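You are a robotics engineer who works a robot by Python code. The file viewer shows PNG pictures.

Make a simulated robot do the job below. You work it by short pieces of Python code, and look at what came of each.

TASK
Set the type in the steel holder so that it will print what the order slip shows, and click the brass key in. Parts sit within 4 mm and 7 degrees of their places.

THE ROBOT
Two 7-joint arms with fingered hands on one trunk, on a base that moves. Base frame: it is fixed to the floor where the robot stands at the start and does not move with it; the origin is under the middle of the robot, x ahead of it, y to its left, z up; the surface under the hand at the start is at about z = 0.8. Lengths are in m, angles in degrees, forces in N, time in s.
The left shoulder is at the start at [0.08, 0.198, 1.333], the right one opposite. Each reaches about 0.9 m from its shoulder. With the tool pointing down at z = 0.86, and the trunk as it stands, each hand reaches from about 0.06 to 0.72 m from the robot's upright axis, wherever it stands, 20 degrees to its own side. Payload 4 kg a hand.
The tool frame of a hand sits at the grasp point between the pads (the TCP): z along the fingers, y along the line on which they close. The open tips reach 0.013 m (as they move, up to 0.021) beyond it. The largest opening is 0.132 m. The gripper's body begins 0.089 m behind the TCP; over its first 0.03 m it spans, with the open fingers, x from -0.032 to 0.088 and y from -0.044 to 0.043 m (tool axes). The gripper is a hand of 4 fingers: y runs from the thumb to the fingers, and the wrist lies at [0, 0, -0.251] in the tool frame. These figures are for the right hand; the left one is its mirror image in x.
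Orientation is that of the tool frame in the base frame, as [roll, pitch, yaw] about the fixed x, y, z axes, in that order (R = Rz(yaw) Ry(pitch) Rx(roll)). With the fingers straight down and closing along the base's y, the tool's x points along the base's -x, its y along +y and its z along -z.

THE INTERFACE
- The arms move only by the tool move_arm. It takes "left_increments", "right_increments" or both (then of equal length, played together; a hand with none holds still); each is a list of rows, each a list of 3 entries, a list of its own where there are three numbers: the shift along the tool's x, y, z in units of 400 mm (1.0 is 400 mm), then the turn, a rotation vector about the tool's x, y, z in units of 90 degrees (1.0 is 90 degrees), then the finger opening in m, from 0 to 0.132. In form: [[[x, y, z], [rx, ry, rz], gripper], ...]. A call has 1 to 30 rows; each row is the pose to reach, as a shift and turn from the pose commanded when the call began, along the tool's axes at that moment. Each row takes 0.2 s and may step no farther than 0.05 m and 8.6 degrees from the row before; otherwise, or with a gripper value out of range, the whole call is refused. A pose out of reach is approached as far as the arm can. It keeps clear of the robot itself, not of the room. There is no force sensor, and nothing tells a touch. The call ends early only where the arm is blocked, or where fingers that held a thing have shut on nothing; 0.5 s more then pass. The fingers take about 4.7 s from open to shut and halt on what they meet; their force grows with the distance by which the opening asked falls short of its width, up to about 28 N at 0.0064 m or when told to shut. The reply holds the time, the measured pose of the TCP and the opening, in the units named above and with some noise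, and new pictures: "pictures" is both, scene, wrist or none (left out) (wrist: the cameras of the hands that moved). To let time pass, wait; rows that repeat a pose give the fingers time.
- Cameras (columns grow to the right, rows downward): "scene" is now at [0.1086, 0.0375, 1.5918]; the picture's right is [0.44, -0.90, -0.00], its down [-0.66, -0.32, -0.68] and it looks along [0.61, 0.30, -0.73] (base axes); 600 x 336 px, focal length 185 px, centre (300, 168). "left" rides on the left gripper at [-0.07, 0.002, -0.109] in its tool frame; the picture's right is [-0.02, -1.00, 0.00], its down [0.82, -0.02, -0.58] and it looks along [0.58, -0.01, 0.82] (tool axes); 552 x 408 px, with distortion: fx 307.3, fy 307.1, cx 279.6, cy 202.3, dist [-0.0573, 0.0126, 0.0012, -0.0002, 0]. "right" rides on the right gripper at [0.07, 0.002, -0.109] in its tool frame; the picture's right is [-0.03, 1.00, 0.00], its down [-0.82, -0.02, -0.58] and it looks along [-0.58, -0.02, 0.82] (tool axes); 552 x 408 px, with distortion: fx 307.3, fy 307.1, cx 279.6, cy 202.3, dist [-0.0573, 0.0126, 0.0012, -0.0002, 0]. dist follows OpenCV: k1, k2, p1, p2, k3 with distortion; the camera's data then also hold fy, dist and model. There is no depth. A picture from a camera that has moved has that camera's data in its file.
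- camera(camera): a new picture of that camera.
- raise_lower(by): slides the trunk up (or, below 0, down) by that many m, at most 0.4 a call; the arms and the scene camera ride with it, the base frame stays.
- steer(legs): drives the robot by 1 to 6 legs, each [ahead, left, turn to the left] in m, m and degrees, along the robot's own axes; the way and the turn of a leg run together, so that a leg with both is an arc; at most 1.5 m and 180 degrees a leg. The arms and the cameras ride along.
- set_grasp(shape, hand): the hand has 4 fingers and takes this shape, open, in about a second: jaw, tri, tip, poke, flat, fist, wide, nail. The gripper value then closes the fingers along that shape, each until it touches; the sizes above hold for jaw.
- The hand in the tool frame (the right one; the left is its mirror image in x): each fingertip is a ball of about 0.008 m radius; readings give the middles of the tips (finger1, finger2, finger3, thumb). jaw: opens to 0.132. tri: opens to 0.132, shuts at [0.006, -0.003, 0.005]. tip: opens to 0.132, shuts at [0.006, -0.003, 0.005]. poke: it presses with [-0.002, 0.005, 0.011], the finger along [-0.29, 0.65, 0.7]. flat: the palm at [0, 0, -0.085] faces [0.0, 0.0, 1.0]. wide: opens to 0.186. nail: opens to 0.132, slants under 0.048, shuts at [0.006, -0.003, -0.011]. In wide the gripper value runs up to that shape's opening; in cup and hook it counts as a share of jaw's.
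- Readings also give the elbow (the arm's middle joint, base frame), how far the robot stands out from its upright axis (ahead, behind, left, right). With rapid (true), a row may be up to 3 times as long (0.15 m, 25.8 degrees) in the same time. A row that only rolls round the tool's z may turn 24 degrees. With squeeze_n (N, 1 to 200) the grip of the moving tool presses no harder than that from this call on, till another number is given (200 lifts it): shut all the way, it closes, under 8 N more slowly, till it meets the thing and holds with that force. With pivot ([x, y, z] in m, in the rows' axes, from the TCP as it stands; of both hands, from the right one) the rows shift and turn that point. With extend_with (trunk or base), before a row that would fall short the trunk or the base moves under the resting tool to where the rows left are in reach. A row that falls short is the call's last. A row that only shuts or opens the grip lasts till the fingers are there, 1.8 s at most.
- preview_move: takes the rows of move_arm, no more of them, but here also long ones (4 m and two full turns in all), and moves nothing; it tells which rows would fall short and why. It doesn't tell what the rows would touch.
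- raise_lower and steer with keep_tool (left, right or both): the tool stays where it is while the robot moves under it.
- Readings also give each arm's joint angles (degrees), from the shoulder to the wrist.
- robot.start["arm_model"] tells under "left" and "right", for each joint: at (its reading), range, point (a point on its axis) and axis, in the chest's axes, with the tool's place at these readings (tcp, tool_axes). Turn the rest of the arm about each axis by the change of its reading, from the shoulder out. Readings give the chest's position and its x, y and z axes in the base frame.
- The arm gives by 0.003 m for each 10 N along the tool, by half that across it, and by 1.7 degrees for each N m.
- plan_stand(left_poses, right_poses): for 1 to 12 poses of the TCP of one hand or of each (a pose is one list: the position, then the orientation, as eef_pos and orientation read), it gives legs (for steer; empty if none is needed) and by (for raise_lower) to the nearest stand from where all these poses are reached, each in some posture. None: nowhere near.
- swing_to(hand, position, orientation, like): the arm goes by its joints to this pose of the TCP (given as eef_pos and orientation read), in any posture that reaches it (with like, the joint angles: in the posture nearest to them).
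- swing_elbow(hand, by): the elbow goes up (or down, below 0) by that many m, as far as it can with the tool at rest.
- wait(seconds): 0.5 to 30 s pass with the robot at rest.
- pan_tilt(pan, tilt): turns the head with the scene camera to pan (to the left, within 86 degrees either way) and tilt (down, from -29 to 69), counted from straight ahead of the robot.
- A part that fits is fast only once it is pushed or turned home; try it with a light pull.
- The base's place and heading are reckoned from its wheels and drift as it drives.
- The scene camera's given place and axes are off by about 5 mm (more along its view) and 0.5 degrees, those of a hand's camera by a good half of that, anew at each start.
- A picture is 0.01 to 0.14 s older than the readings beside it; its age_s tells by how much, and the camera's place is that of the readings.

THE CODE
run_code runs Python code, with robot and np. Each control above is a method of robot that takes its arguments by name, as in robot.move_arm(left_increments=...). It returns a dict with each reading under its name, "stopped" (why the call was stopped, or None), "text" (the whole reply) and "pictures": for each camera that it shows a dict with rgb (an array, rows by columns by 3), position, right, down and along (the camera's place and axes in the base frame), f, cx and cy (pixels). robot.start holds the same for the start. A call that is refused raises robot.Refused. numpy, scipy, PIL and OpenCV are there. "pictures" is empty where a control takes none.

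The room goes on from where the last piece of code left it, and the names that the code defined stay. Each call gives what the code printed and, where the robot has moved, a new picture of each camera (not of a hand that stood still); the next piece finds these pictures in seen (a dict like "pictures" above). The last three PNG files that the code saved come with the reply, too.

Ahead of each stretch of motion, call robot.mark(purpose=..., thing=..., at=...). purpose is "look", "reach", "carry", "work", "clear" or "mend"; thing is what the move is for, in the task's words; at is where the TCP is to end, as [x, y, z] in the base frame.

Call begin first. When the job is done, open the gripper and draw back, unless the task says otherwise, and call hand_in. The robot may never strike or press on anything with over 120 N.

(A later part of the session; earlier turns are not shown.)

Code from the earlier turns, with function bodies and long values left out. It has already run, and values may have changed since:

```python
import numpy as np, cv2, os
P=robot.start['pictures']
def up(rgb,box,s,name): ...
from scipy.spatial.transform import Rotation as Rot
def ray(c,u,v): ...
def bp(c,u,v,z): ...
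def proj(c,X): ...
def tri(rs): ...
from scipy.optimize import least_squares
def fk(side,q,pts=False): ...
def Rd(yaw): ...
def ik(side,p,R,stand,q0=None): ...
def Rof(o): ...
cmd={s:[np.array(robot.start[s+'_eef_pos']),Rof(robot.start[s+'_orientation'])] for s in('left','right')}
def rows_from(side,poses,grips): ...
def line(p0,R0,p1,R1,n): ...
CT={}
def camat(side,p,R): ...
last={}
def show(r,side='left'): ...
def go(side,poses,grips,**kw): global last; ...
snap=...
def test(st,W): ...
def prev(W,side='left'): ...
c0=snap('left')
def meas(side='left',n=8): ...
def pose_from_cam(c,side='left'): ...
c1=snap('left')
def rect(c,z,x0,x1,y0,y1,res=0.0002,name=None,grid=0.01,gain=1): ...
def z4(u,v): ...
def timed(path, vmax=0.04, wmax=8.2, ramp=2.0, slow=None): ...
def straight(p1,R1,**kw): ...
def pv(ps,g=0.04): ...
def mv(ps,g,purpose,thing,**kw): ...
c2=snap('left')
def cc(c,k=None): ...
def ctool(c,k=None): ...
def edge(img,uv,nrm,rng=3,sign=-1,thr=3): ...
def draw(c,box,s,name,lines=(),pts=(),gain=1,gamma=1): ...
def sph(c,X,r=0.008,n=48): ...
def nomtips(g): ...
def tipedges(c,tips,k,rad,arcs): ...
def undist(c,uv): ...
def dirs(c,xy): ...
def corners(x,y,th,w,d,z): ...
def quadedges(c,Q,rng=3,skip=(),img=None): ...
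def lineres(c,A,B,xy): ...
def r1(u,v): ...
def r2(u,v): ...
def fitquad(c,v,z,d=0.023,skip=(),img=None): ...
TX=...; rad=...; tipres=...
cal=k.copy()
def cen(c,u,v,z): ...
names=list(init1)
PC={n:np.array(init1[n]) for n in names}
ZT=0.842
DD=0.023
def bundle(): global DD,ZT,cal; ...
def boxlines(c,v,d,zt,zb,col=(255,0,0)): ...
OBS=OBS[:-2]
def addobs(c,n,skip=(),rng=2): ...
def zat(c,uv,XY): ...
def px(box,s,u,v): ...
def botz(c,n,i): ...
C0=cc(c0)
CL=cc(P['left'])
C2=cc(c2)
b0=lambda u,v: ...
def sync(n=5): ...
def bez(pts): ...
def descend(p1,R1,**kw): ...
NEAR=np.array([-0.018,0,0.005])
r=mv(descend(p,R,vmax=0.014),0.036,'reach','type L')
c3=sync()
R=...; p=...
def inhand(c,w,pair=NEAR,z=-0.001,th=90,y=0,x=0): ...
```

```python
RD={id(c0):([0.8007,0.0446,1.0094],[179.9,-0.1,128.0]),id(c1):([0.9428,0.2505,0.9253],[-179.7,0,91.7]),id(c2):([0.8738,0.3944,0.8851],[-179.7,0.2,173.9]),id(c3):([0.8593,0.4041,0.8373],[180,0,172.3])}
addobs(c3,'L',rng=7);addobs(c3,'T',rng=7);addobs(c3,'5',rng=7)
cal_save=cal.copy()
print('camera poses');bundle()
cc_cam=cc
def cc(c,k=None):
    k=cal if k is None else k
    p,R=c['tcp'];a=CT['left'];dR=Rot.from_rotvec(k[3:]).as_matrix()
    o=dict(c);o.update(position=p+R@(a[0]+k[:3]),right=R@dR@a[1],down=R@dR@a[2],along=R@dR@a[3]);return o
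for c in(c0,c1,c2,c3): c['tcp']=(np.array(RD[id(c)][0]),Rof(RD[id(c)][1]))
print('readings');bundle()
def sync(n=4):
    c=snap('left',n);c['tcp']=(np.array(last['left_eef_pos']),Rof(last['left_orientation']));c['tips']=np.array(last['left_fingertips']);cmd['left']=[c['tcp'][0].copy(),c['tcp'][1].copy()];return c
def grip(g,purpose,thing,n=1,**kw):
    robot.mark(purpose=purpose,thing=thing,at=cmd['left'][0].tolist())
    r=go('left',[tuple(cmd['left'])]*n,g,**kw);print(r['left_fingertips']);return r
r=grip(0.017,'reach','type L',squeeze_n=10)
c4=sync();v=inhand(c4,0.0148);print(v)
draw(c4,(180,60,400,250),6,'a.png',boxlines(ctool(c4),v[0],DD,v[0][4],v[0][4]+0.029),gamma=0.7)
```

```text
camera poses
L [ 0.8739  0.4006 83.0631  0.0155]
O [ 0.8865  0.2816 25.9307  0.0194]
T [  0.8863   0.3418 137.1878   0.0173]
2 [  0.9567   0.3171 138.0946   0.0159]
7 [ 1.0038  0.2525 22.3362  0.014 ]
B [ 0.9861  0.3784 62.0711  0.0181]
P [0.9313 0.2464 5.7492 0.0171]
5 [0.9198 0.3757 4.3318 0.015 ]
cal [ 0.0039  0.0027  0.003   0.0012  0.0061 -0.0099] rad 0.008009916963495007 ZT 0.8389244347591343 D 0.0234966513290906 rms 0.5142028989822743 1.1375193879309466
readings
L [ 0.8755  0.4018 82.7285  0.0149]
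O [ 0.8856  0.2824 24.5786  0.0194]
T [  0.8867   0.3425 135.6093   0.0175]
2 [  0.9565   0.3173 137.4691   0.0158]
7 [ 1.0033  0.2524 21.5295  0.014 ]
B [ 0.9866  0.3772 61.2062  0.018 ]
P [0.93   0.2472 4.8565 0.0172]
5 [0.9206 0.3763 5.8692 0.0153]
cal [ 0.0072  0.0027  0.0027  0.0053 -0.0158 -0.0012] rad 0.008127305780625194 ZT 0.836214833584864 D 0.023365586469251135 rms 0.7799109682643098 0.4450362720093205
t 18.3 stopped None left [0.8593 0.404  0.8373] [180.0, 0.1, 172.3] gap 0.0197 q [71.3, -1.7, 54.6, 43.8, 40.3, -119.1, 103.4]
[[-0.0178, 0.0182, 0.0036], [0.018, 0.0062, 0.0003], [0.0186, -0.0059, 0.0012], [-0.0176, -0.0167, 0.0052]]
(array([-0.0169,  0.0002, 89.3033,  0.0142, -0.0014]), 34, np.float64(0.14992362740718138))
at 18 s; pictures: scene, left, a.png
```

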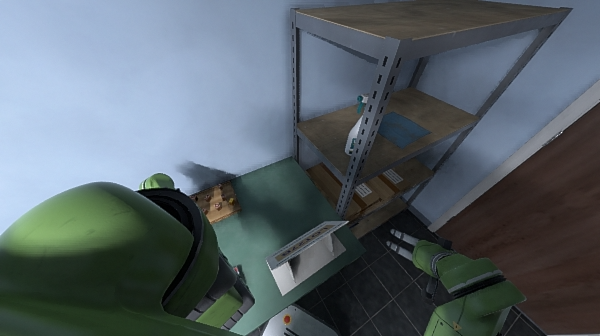

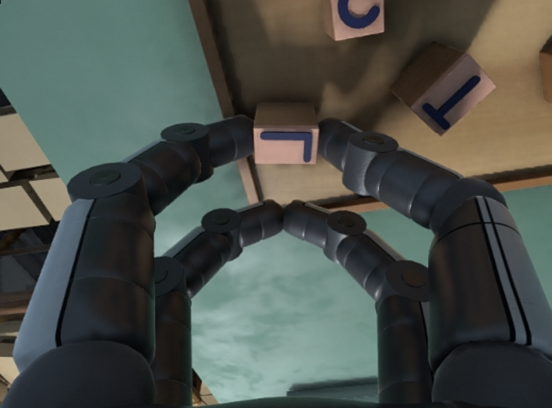

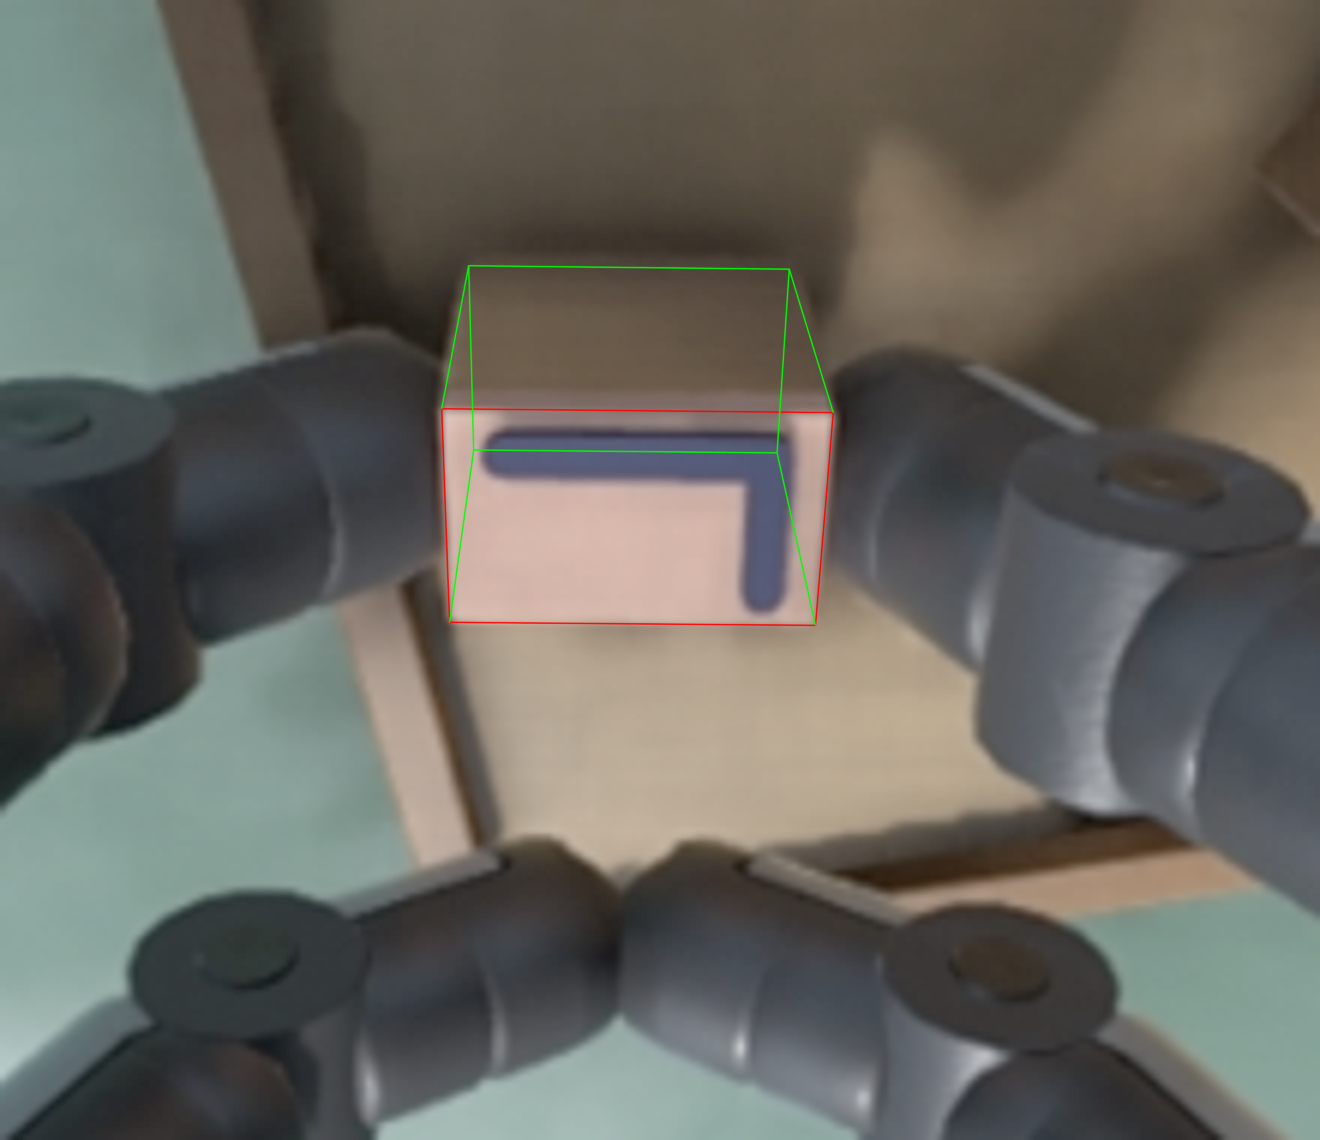

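```python
VIEWS=[c1,c2,c3]
for c in VIEWS:
    c['tcp0']=c['tcp']
def bundle():
    global cal,ZT,DD,rad
    nv=len(VIEWS);o=9+4*len(names)
    def setp(v):
        for i,c in enumerate(VIEWS):
            e=v[o+6*i:o+6*i+6];c['tcp']=(c['tcp0'][0]+e[:3],Rot.from_rotvec(e[3:]).as_matrix()@c['tcp0'][1])
    def f(v):
        setp(v)
        out=[tipres(v[:6],v[6])*0.4,v[3:6]/0.005,v[:3]/0.004,v[o:]/np.tile([.001]*3+[.003]*3,nv)]
        cs={id(c):cc(c,v[:6]) for c in VIEWS}
        for c,n,I,xy in OBS:
            j=9+4*names.index(n);Q=corners(*v[j:j+4],v[8],v[7]);out.append(lineres(cs[id(c)],Q[I],Q[(I+1)%4],xy))
        return np.concatenate(out)
    v0=np.r_[cal,rad,ZT,DD,np.concatenate([PC[n] for n in names]),np.zeros(6*nv)]
    s=least_squares(f,v0,x_scale=[1e-3]*9+[1e-3,1e-3,1,1e-3]*len(names)+[1e-3]*6*nv,loss='soft_l1',f_scale=1);v=s.x;setp(v)
    cal=v[:6];ZT=v[7];DD=v[8];rad=v[6]
    for i,n in enumerate(names): PC[n]=v[9+4*i:13+4*i];print(n,PC[n])
    print('cal',cal,'rad',v[6],'ZT',ZT,'D',DD,'rms',np.std(s.fun[len(TX)+6+6*nv:]),np.std(tipres(cal,v[6])));print(v[o:].reshape(-1,6))
bundle()
def yawof(R): return np.degrees(np.arctan2(R[1,0],R[0,0]))
def sstep(s): s=np.clip(s,0,1);return s*s*(3-2*s)
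def arc(p1,R1,ztop,turn=None,via=None,rise=0.03,vmax=0.045):
    # up, across (turning on the way), and down a little
    p0,R0=cmd['left'];p1=np.array(p1,float)
    if turn is None: turn=(yawof(R1)-yawof(R0)+180)%360-180
    Rz=lambda a:Rot.from_euler('z',a,degrees=True).as_matrix()
    rv=Rot.from_matrix((Rz(turn)@R0).T@R1).as_rotvec()
    a=p0+[0,0,rise];mid=[np.r_[via,ztop]] if via is not None else [np.r_[(p0[:2]+p1[:2])/2,ztop]]
    b=bez([a,np.r_[p0[:2],ztop]]+mid+[np.r_[p1[:2],ztop],p1])
    def path(s):
        if s<0.15: return p0+(a-p0)*s/0.15,R0
        u=(s-0.15)/0.85;w=sstep(u)
        return b(u),Rz(turn*w)@R0@Rot.from_rotvec(rv*w).as_matrix()
    slow=lambda p:min(vmax,0.014+0.5*np.linalg.norm(p-p0),0.02+0.5*np.linalg.norm(p-p1))
    return timed(path,slow=slow,ramp=1.5)
R=Rd(94.5);p=np.array([0.548,0.291,0.860])-R@NEAR
ps=arc(p,R,0.885,rise=0.02);print(len(ps),p)
r=mv(ps,0.017,'carry','type L')
c5=sync();v=inhand(c5,0.0145);print(v)
draw(c5,(130,0,450,300),4,'a.png',boxlines(ctool(c5),v[0],DD,v[0][4],v[0][4]+0.029),gamma=0.8)
```

```text
L [ 0.8754  0.402  82.4624  0.0151]
O [ 0.8864  0.2834 25.05    0.0193]
T [  0.887    0.3433 136.1492   0.0172]
2 [  0.9568   0.3179 137.3765   0.0159]
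7 [ 1.0031  0.253  21.7493  0.0139]
B [ 0.9868  0.3784 61.2528  0.018 ]
P [0.9305 0.2478 5.0787 0.0171]
5 [0.9207 0.3768 4.5413 0.015 ]
cal [ 0.0056  0.0026  0.0036  0.004  -0.0019 -0.0013] rad 0.008132571635264492 ZT 0.8377797774048981 D 0.023323605231519558 rms 0.4013654077529064 0.44480260053256837
[[ 0.0003  0.0001 -0.0002 -0.      0.0017  0.0001]
 [ 0.0006 -0.0003  0.0003  0.0024 -0.0001  0.0007]
 [-0.0013  0.0002 -0.     -0.0008  0.0001 -0.0013]]
13 [0.5466 0.3089 0.865 ]
t 22.1 stopped None left [0.5471 0.3069 0.8642] [179.9, -0.2, 94.9] gap 0.0185 q [76.4, -67.4, 49.3, 119.3, 44.5, -126.3, 25.0]
(array([-0.0212, -0.0009, 89.7275,  0.0138, -0.0016]), 18, np.float64(0.7776396175257605))
at 22 s; pictures: scene, left, a.png
```

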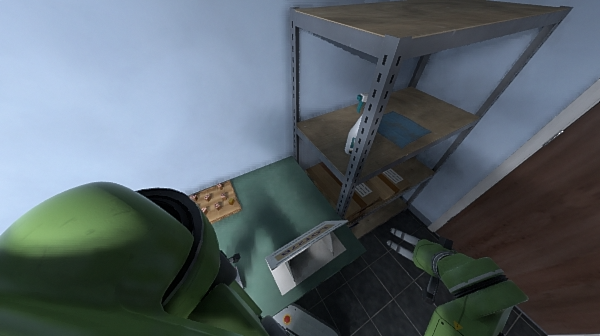

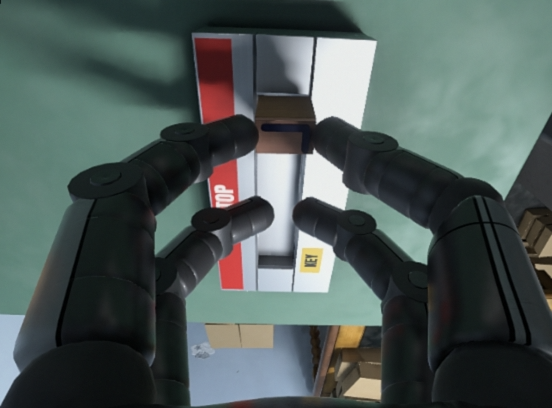

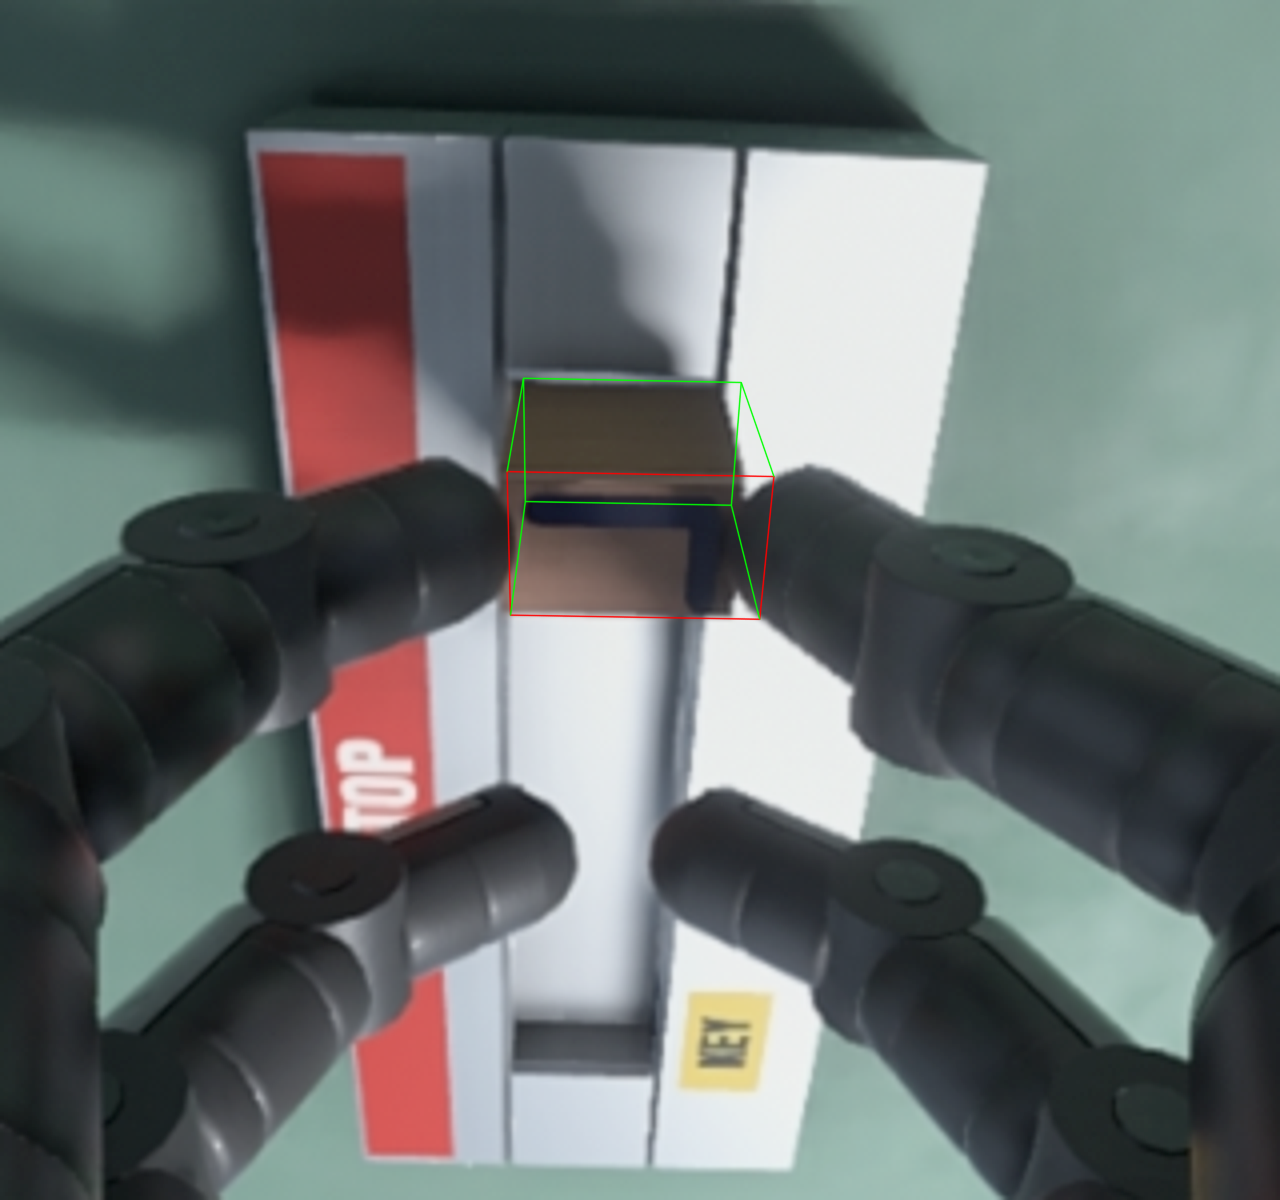

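```python
print(c5['tips'])
draw(c5,(230,70,340,170),12,'a.png',[(sph(ctool(c5),X,rad),(255,255,0)) for X in c5['tips']],gamma=0.55)
draw(c4,(230,70,340,170),12,'b.png',[(sph(ctool(c4),X,rad),(255,255,0)) for X in c4['tips']],gamma=0.55)
print(inhand(c4,0.0142))
```

```text
[[-0.0173  0.0183  0.0048]
 [ 0.0185  0.0117  0.0028]
 [ 0.018  -0.0115  0.0039]
 [-0.0184 -0.0177  0.005 ]]
(array([-0.0171,  0.0003, 89.2651,  0.0143, -0.0013]), 34, np.float64(0.15082366934354027))
at 22 s; pictures: a.png, b.png
```

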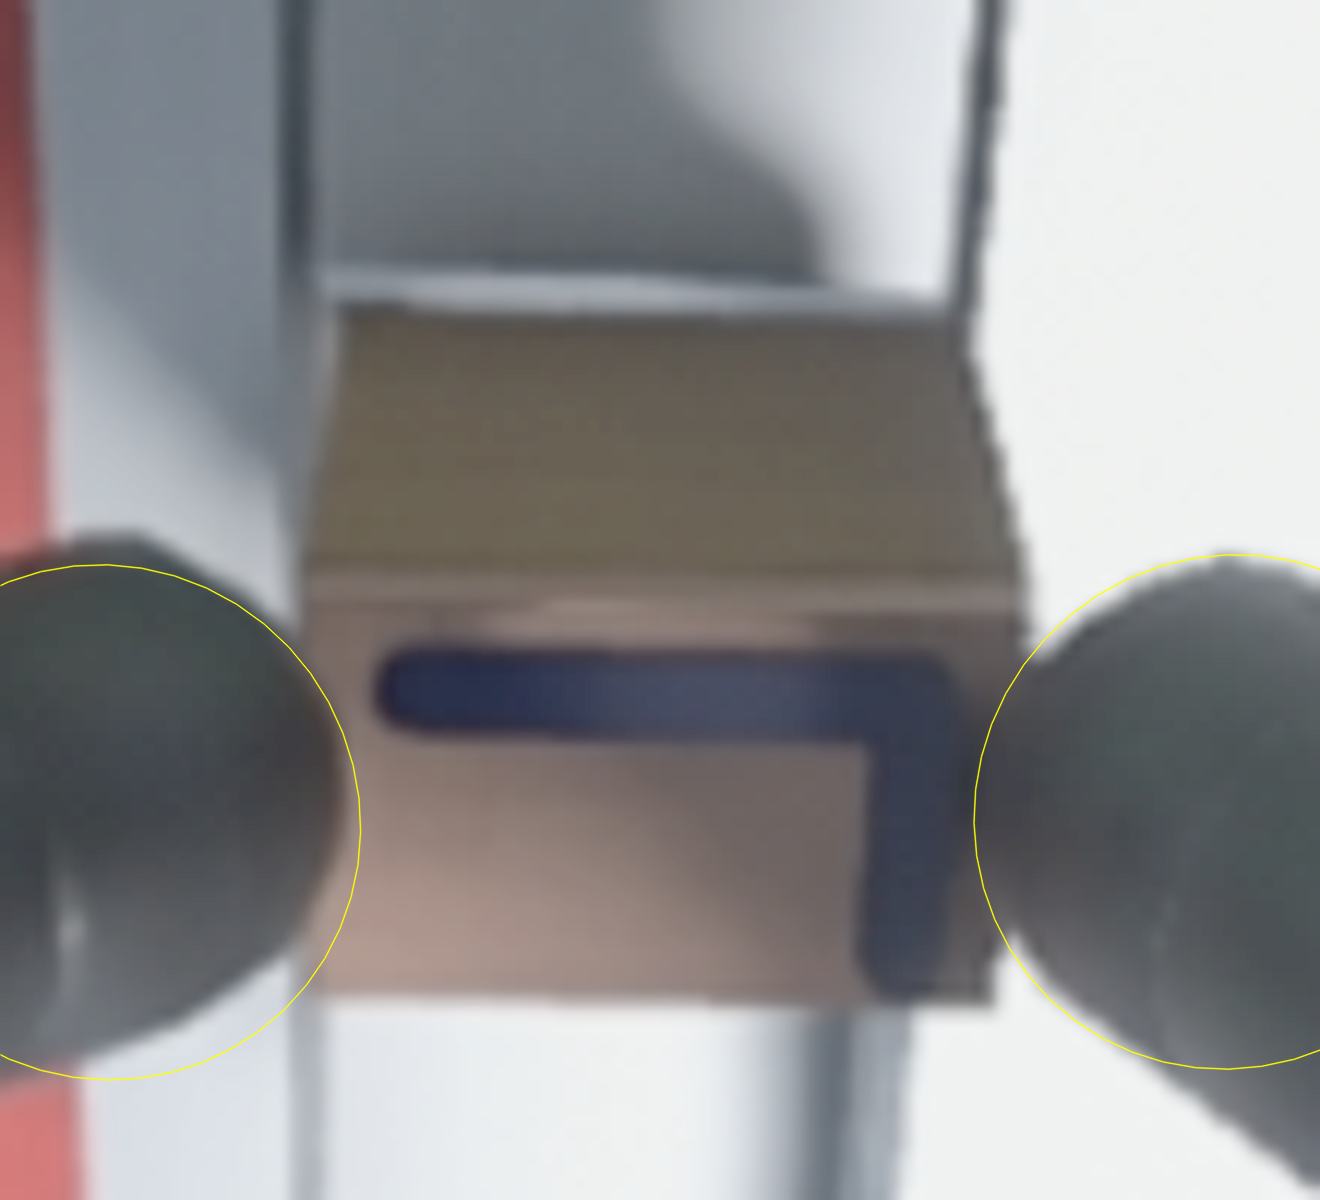

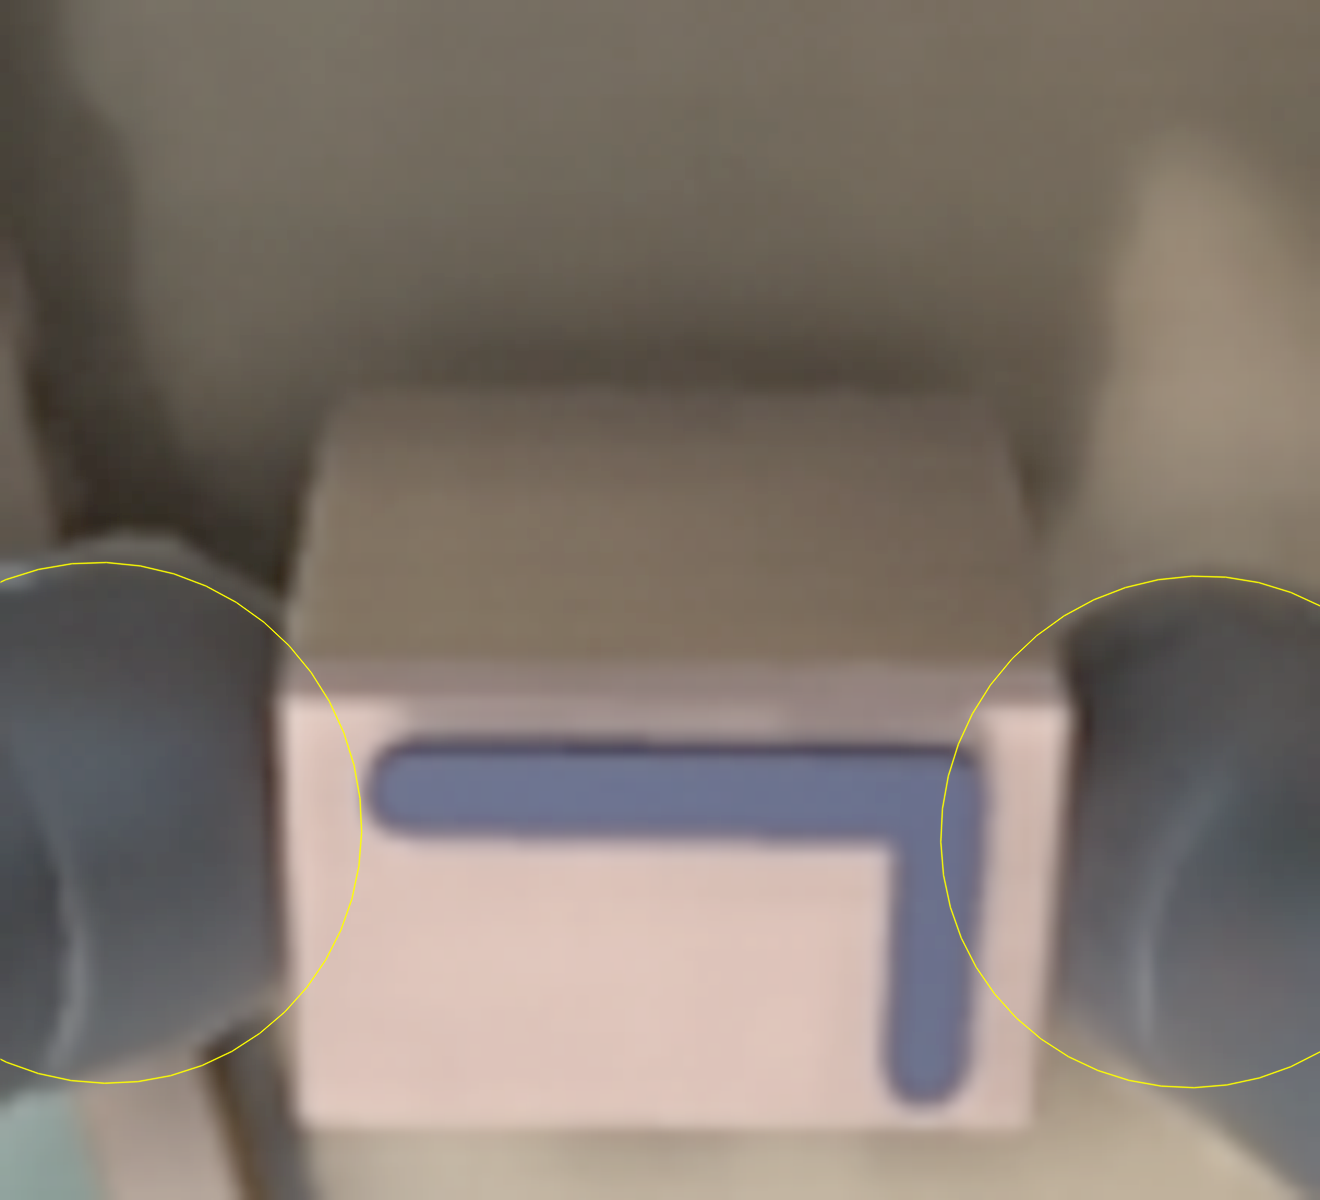

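```python
C5=cc(c5);C0=cc(c0);C2=cc(c2)
b5=lambda u,v:px((130,0),4,u,v)
for a,b in [((247,131),(637,236)),((988,162),(957,387)),((793,1168),(458,757)),((364,1161),(166,643)),((726,1041),(488,669))]:
    print(tri([ray(C5,*b5(*a)),ray(C0,*b0(*b))]))
print(tri([ray(C5,*b5(364,1161)),ray(C2,271.5,375.5)]))
def pnp(c,box,s,pts,w,H=0.029,freeH=False):
    # pts: top near-left, top near-right, top far-right, top far-left, bottom near-left, bottom near-right
    ct=ctool(c);uv=np.array([px(box,s,*p) for p in pts])
    def model(v):
        h=v[6] if freeH else H
        M=np.array([[-w/2,DD/2,0],[-w/2,-DD/2,0],[w/2,-DD/2,0],[w/2,DD/2,0],[-w/2,DD/2,h],[-w/2,-DD/2,h]])
        return Rot.from_rotvec(v[3:6]).apply(M)+v[:3]
    s=least_squares(lambda v:np.r_[(proj(ct,model(v))-uv).ravel(),v[3:6]*3],[-0.018,0,0,0,0,0,H],x_scale=1e-3)
    print('pos',s.x[:3],'rot',np.degrees(s.x[3:6]),'H',s.x[6],'rms',np.std(s.fun),'bottom near edge',model(s.x)[4:].mean(0));return s.x
pnp(c4,(230,70),12,[(277,696),(1076,706),(1030,1131),(301,1123),(331,392),(990,400)],0.0143,freeH=True)
pnp(c5,(230,70),12,[(299,602),(1030,612),(994,1006),(311,995),(340,308),(960,318)],0.0143,freeH=True)
rect(C5,0.823,0.49,0.60,0.24,0.44,res=0.000125,name='a.png');
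```

```text
(array([0.5915, 0.2595, 0.8215]), [0.0016, 0.0016])
(array([0.5109, 0.2546, 0.8199]), [0.0009, 0.0009])
(array([0.5   , 0.4228, 0.8218]), [0.0006, 0.0006])
(array([0.5792, 0.4265, 0.8227]), [0.0017, 0.0017])
(array([0.5179, 0.3907, 0.8214]), [0.0011, 0.0011])
(array([0.5799, 0.4297, 0.8215]), [0.0007, 0.0007])
pos [-0.0176  0.0003 -0.0024] rot [-0.1105 -1.6293 -0.5773] H 0.027018312607444188 rms 0.15474425155027213 bottom near edge [-0.0255  0.0004  0.0244]
pos [-0.0168  0.0005  0.0081] rot [-0.2793 -3.6183 -0.3117] H 0.026878393301328185 rms 0.064321724778017 bottom near edge [-0.0256  0.0007  0.0345]
at 22 s; pictures: a.png
```

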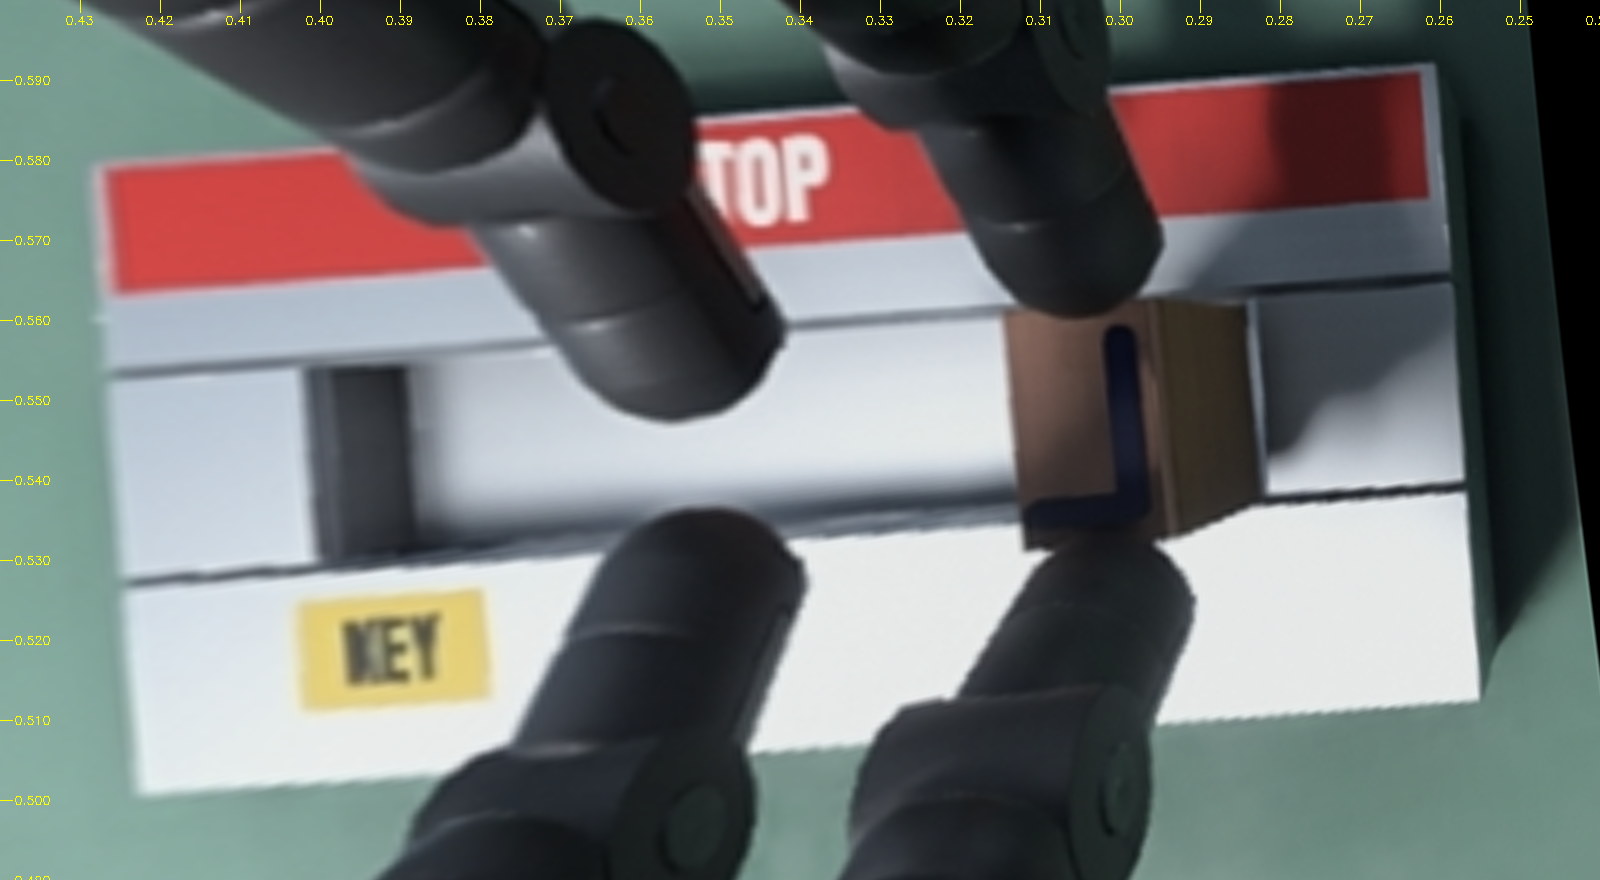

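```python
# holder frame: u toward the red edge, v along the slot toward KEY, origin at the middle of the top
def Hf(h):
    R=Rot.from_euler('z',h[3],degrees=True).as_matrix()
    if len(h)>4: R=R@Rot.from_euler('xy',h[4:6],degrees=True).as_matrix()
    return np.array(h[:3]),R
def h2w(h,X): p,R=Hf(h);return np.array(X)@R.T+p
def w2h(h,X): p,R=Hf(h);return (np.array(X)-p)@R
def hsegs(a,b): return np.array([[[b,-a,0],[b,a,0]],[[b,a,0],[-b,a,0]],[[-b,a,0],[-b,-a,0]],[[-b,-a,0],[b,-a,0]]])
def fit_holder(c,h,dims,free=False,name=None,rngs=(7,3,2)):
    C=cc(c);rgb=c['rgb'].astype(float);img=rgb[...,0];h=np.r_[h[:4],0,0];dims=np.array(dims);z0=h[2]
    for rng in rngs:
        E=[]
        for i,(A,B) in enumerate(hsegs(*dims)):
            A,B=h2w(h,A),h2w(h,B)
            for s in np.linspace(.03,.97,40):
                X=A+(B-A)*s;uv=proj(C,[X,X+(B-A)*.01,h[:3]]);t=uv[1]-uv[0];n=np.array([t[1],-t[0]])/np.linalg.norm(t)
                if n@(uv[0]-uv[2])<0:n=-n
                if not(8<uv[0][0]<544 and 8<uv[0][1]<395):continue
                e=edge(img,uv[0],n,rng,-1,6)
                if e is None:continue
                o=rgb[int(np.clip(e[1]+3*n[1]+.5,0,407)),int(np.clip(e[0]+3*n[0]+.5,0,551))]
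                if o[1]>o[0]*1.1: E.append((i,e))
        I=np.array([e[0] for e in E]);xy=undist(c,[e[1] for e in E])
        def f(v):
            Sg=hsegs(*v[6:8]);hh=v[:6]
            pri=[(v[2]-z0)*1e5] if free else (v[6:8]-dims)*1e6
            return np.r_[lineres(C,h2w(hh,Sg[I,0]),h2w(hh,Sg[I,1]),xy),v[4:6]/0.3,pri]
        s=least_squares(f,np.r_[h,dims],x_scale=[1e-3]*3+[1]*3+[1e-3]*2,loss='soft_l1',f_scale=0.5);h=s.x[:6]
        if free:dims=s.x[6:]
    print('holder',h,dims,np.bincount(I),round(np.std(s.fun),2))
    if name: draw(c,(100,0,480,340),3,name,[(proj(C,h2w(h,np.linspace(A,B,9))),(255,0,0)) for A,B in hsegs(*dims)],[e[1] for e in E])
    return h,dims
H,HD=fit_holder(c5,[0.5455,0.3425,0.8215,4.2],[0.085,0.04],True,'a.png')
def hcam(c,h):
    C=cc(c);p,R=Hf(h);o=dict(C);o.update(position=R.T@(C['position']-p),right=R.T@C['right'],down=R.T@C['down'],along=R.T@C['along']);return o
Hc=hcam(c5,H);b12=lambda u,v:px((230,70),12,u,v)
print('right end',bp(Hc,*b12(600,270),0),'left end top',bp(Hc,*b5(582,1075),0),'floor',zat(Hc,b5(582,1024),[0,0.0585]))
print('sides',[bp(Hc,*b12(*p),0) for p in[(278,100),(316,100),(962,100),(996,100),(285,1150),(325,1150),(903,1150),(845,1150)]])
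vL=pnp(c5,(230,70),12,[(299,602),(1030,612),(994,1006),(311,995),(340,308),(960,318)],0.0143,freeH=True)
def piece_in_h(c,h,v,w):
    p,R=c['tcp'];Rp=R@Rot.from_rotvec(v[3:6]).as_matrix();o=p+R@v[:3]
    Rh=Hf(h)[1].T@Rp
    print('top',w2h(h,o),'bottom',w2h(h,o+Rp@[0,0,v[6]]),'bottom near',w2h(h,o+Rp@[-w/2,0,v[6]]),'rpy',Rot.from_matrix(Rh).as_euler('xyz',degrees=True))
piece_in_h(c5,H,vL,0.0143)
```

```text
holder [ 0.5461  0.343   0.8215  4.0917 -0.2168 -0.0644] [0.0853 0.0403] [21 39 24 40] 0.31
right end [ 0.0013 -0.0609  0.    ] left end top [-0.0001  0.0604  0.    ] floor -0.010496510289663946
sides [array([ 0.014 , -0.0669,  0.    ]), array([ 0.0125, -0.067 ,  0.    ]), array([-0.0124, -0.0679,  0.    ]), array([-0.0137, -0.068 ,  0.    ]), array([ 0.0142, -0.0208,  0.    ]), array([ 0.0123, -0.0209,  0.    ]), array([-0.0139, -0.0219,  0.    ]), array([-0.0113, -0.0218, -0.    ])]
pos [-0.0168  0.0005  0.0081] rot [-0.2793 -3.6183 -0.3117] H 0.026878393301328185 rms 0.064321724778017 bottom near edge [-0.0256  0.0007  0.0345]
top [-0.0008 -0.0529  0.0343] bottom [-0.0007 -0.0544  0.0075] bottom near [-0.0005 -0.0616  0.0079] rpy [179.6893   3.2015  91.1089]
at 22 s; pictures: a.png
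```

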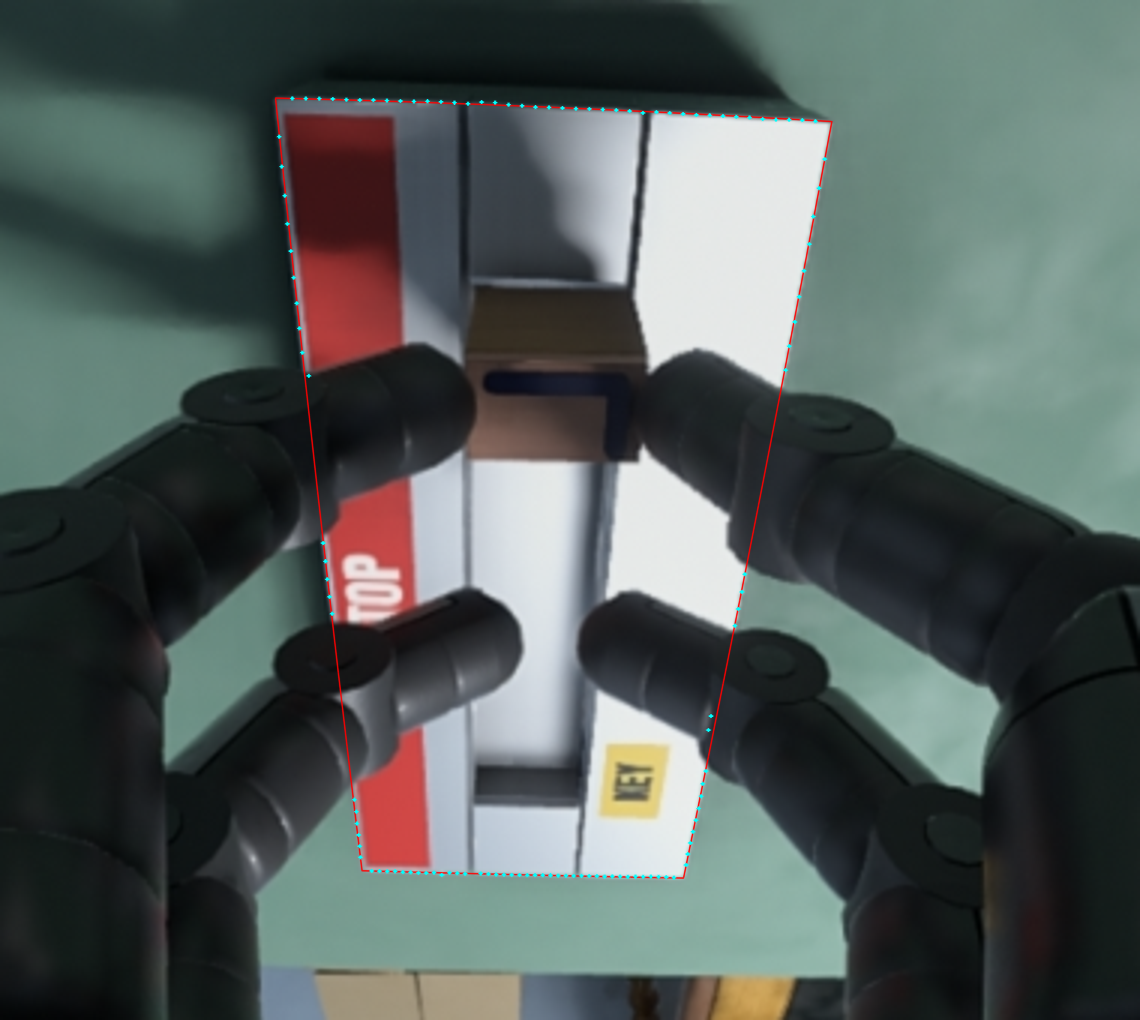

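```python
def Rz(a): return Rot.from_euler('z',a,degrees=True).as_matrix()
def shifted(d,dyaw=0,pair=NEAR,dR=None):
    p,R=cmd['left'];R1=Rz(dyaw)@R if dR is None else dR@R
    return p+R@pair+Rz(H[3])@np.array(d)-R1@pair,R1
p,R=shifted([0.0006,0.0033,-0.0178],-1.0)
ps=descend(p,R,vmax=0.005);print(np.array([q[0] for q in ps]))
r=mv(ps,0.017,'carry','type L')
c6=sync();print(c6['tips']);H6,_=fit_holder(c6,H,HD)
draw(c6,(220,50,350,170),10,'a.png',gamma=0.6)
```

```text
[[0.5473 0.308  0.8638]
 [0.5476 0.3095 0.8607]
 [0.5477 0.3101 0.8559]
 [0.5478 0.3102 0.8512]
 [0.5478 0.3103 0.8476]
 [0.5478 0.3103 0.8464]]
t 23.8 stopped None left [0.5477 0.3108 0.8469] [179.9, -0.2, 93.5] gap 0.0159 q [77.4, -64.6, 46.0, 118.4, 43.0, -123.9, 21.2]
[[-0.0173  0.0183  0.0048]
 [ 0.0178  0.0106  0.0031]
 [ 0.017  -0.01    0.0026]
 [-0.018  -0.0187  0.0058]]
holder [ 0.5456  0.3438  0.8216  4.018  -0.2481 -0.0106] [0.0853 0.0403] [23 39 22 40] 0.23
at 24 s; pictures: scene, left, a.png
```

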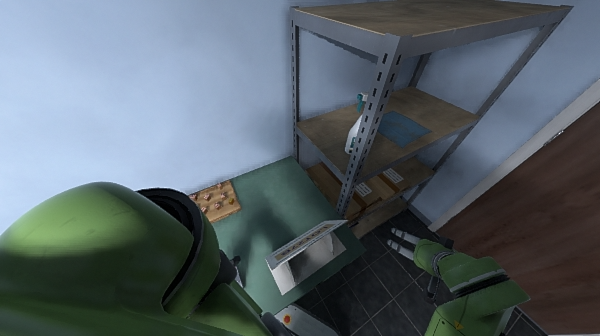

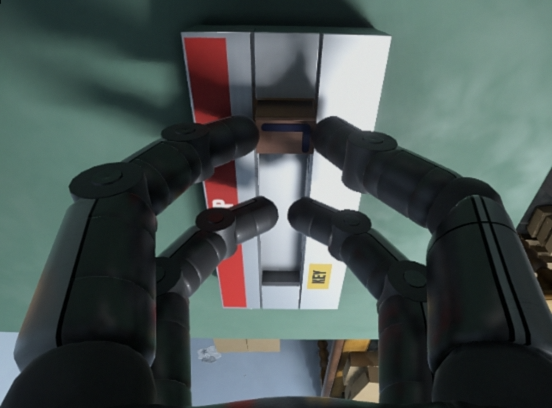

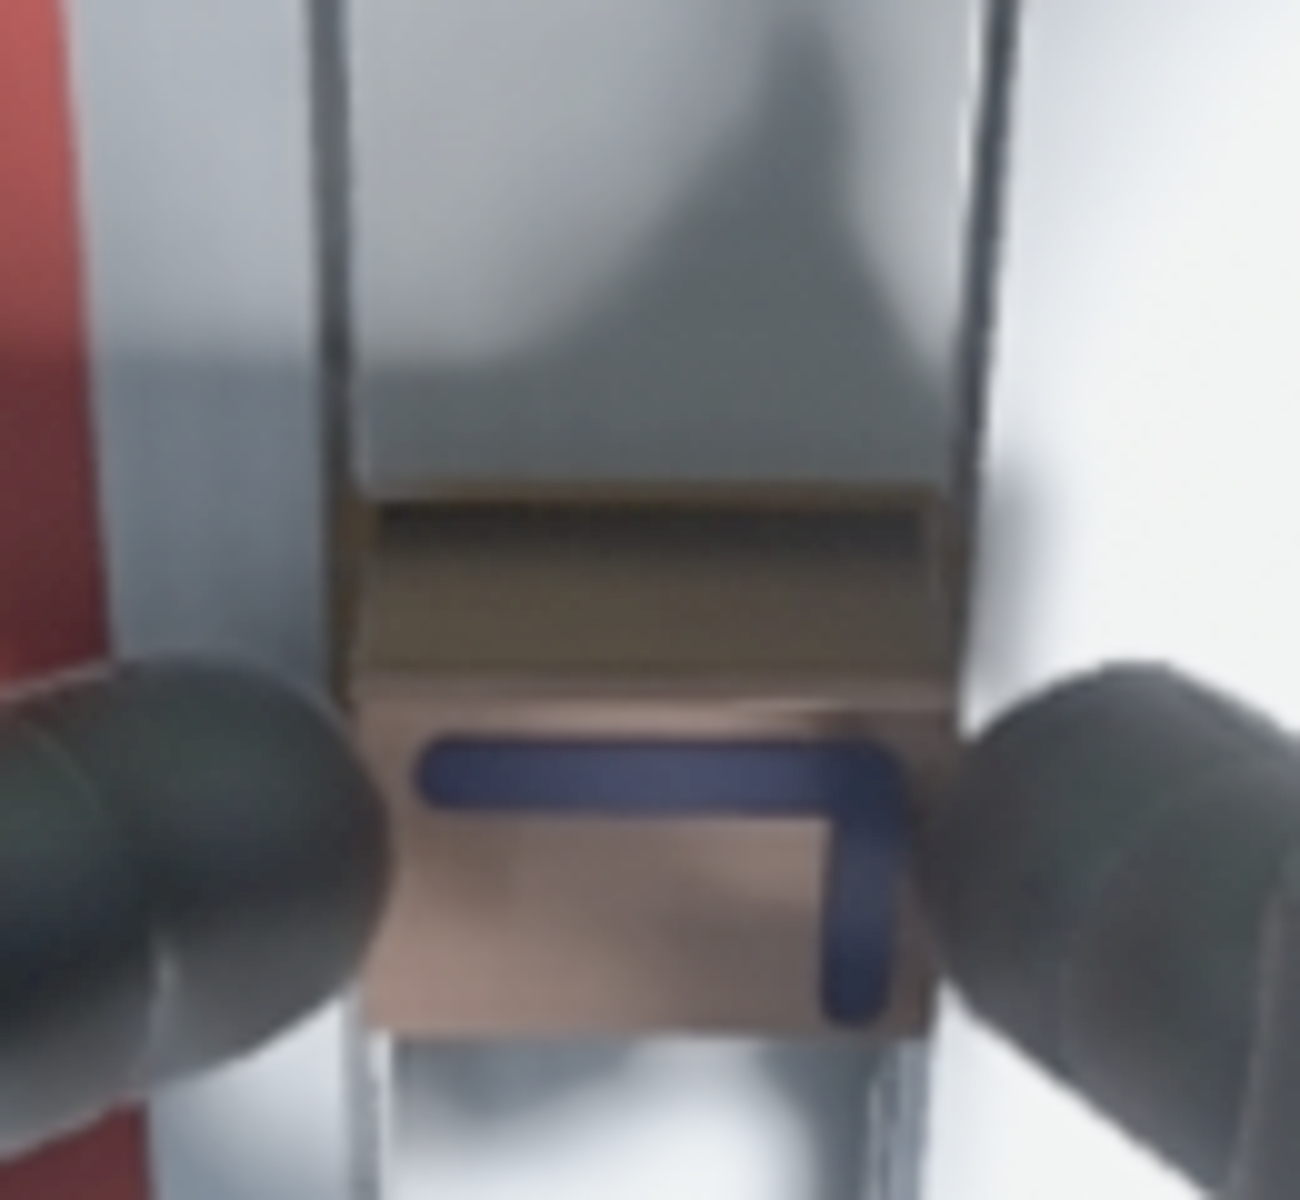

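```python
r=grip(0.032,'clear','type L')
c7=sync();H7,_=fit_holder(c7,H,HD)
draw(c7,(130,50,450,260),5,'a.png',gamma=0.6)
ct=ctool(c3)
def cap(a,b):
    p,d=ray(ct,*a);q,e=ray(ct,*b);return tri([(p,d),(q-[0.036,0,0],e)])
b3=lambda u,v:px((130,0),5,u,v)
print(cap(b3(168,655),b3(261,1096)),cap(b3(1320,703),b3(1272,1105)))
```

```text
t 25.0 stopped None left [0.5476 0.3108 0.8467] [179.9, -0.2, 93.5] gap 0.0297 q [77.4, -64.6, 46.0, 118.4, 43.0, -123.8, 21.2]
[[-0.0181, 0.0243, 0.0062], [0.018, 0.0219, 0.0058], [0.0179, -0.0231, 0.0057], [-0.0181, -0.0234, 0.0062]]
holder [ 0.5456  0.3438  0.8216  3.9902 -0.2574 -0.0552] [0.0853 0.0403] [27 39 25 40] 0.17
(array([-0.0273,  0.0398, -0.0129]), [0.0002, 0.0002]) (array([-0.0222, -0.0402, -0.005 ]), [0.0021, 0.0021])
at 25 s; pictures: scene, left, a.png
```

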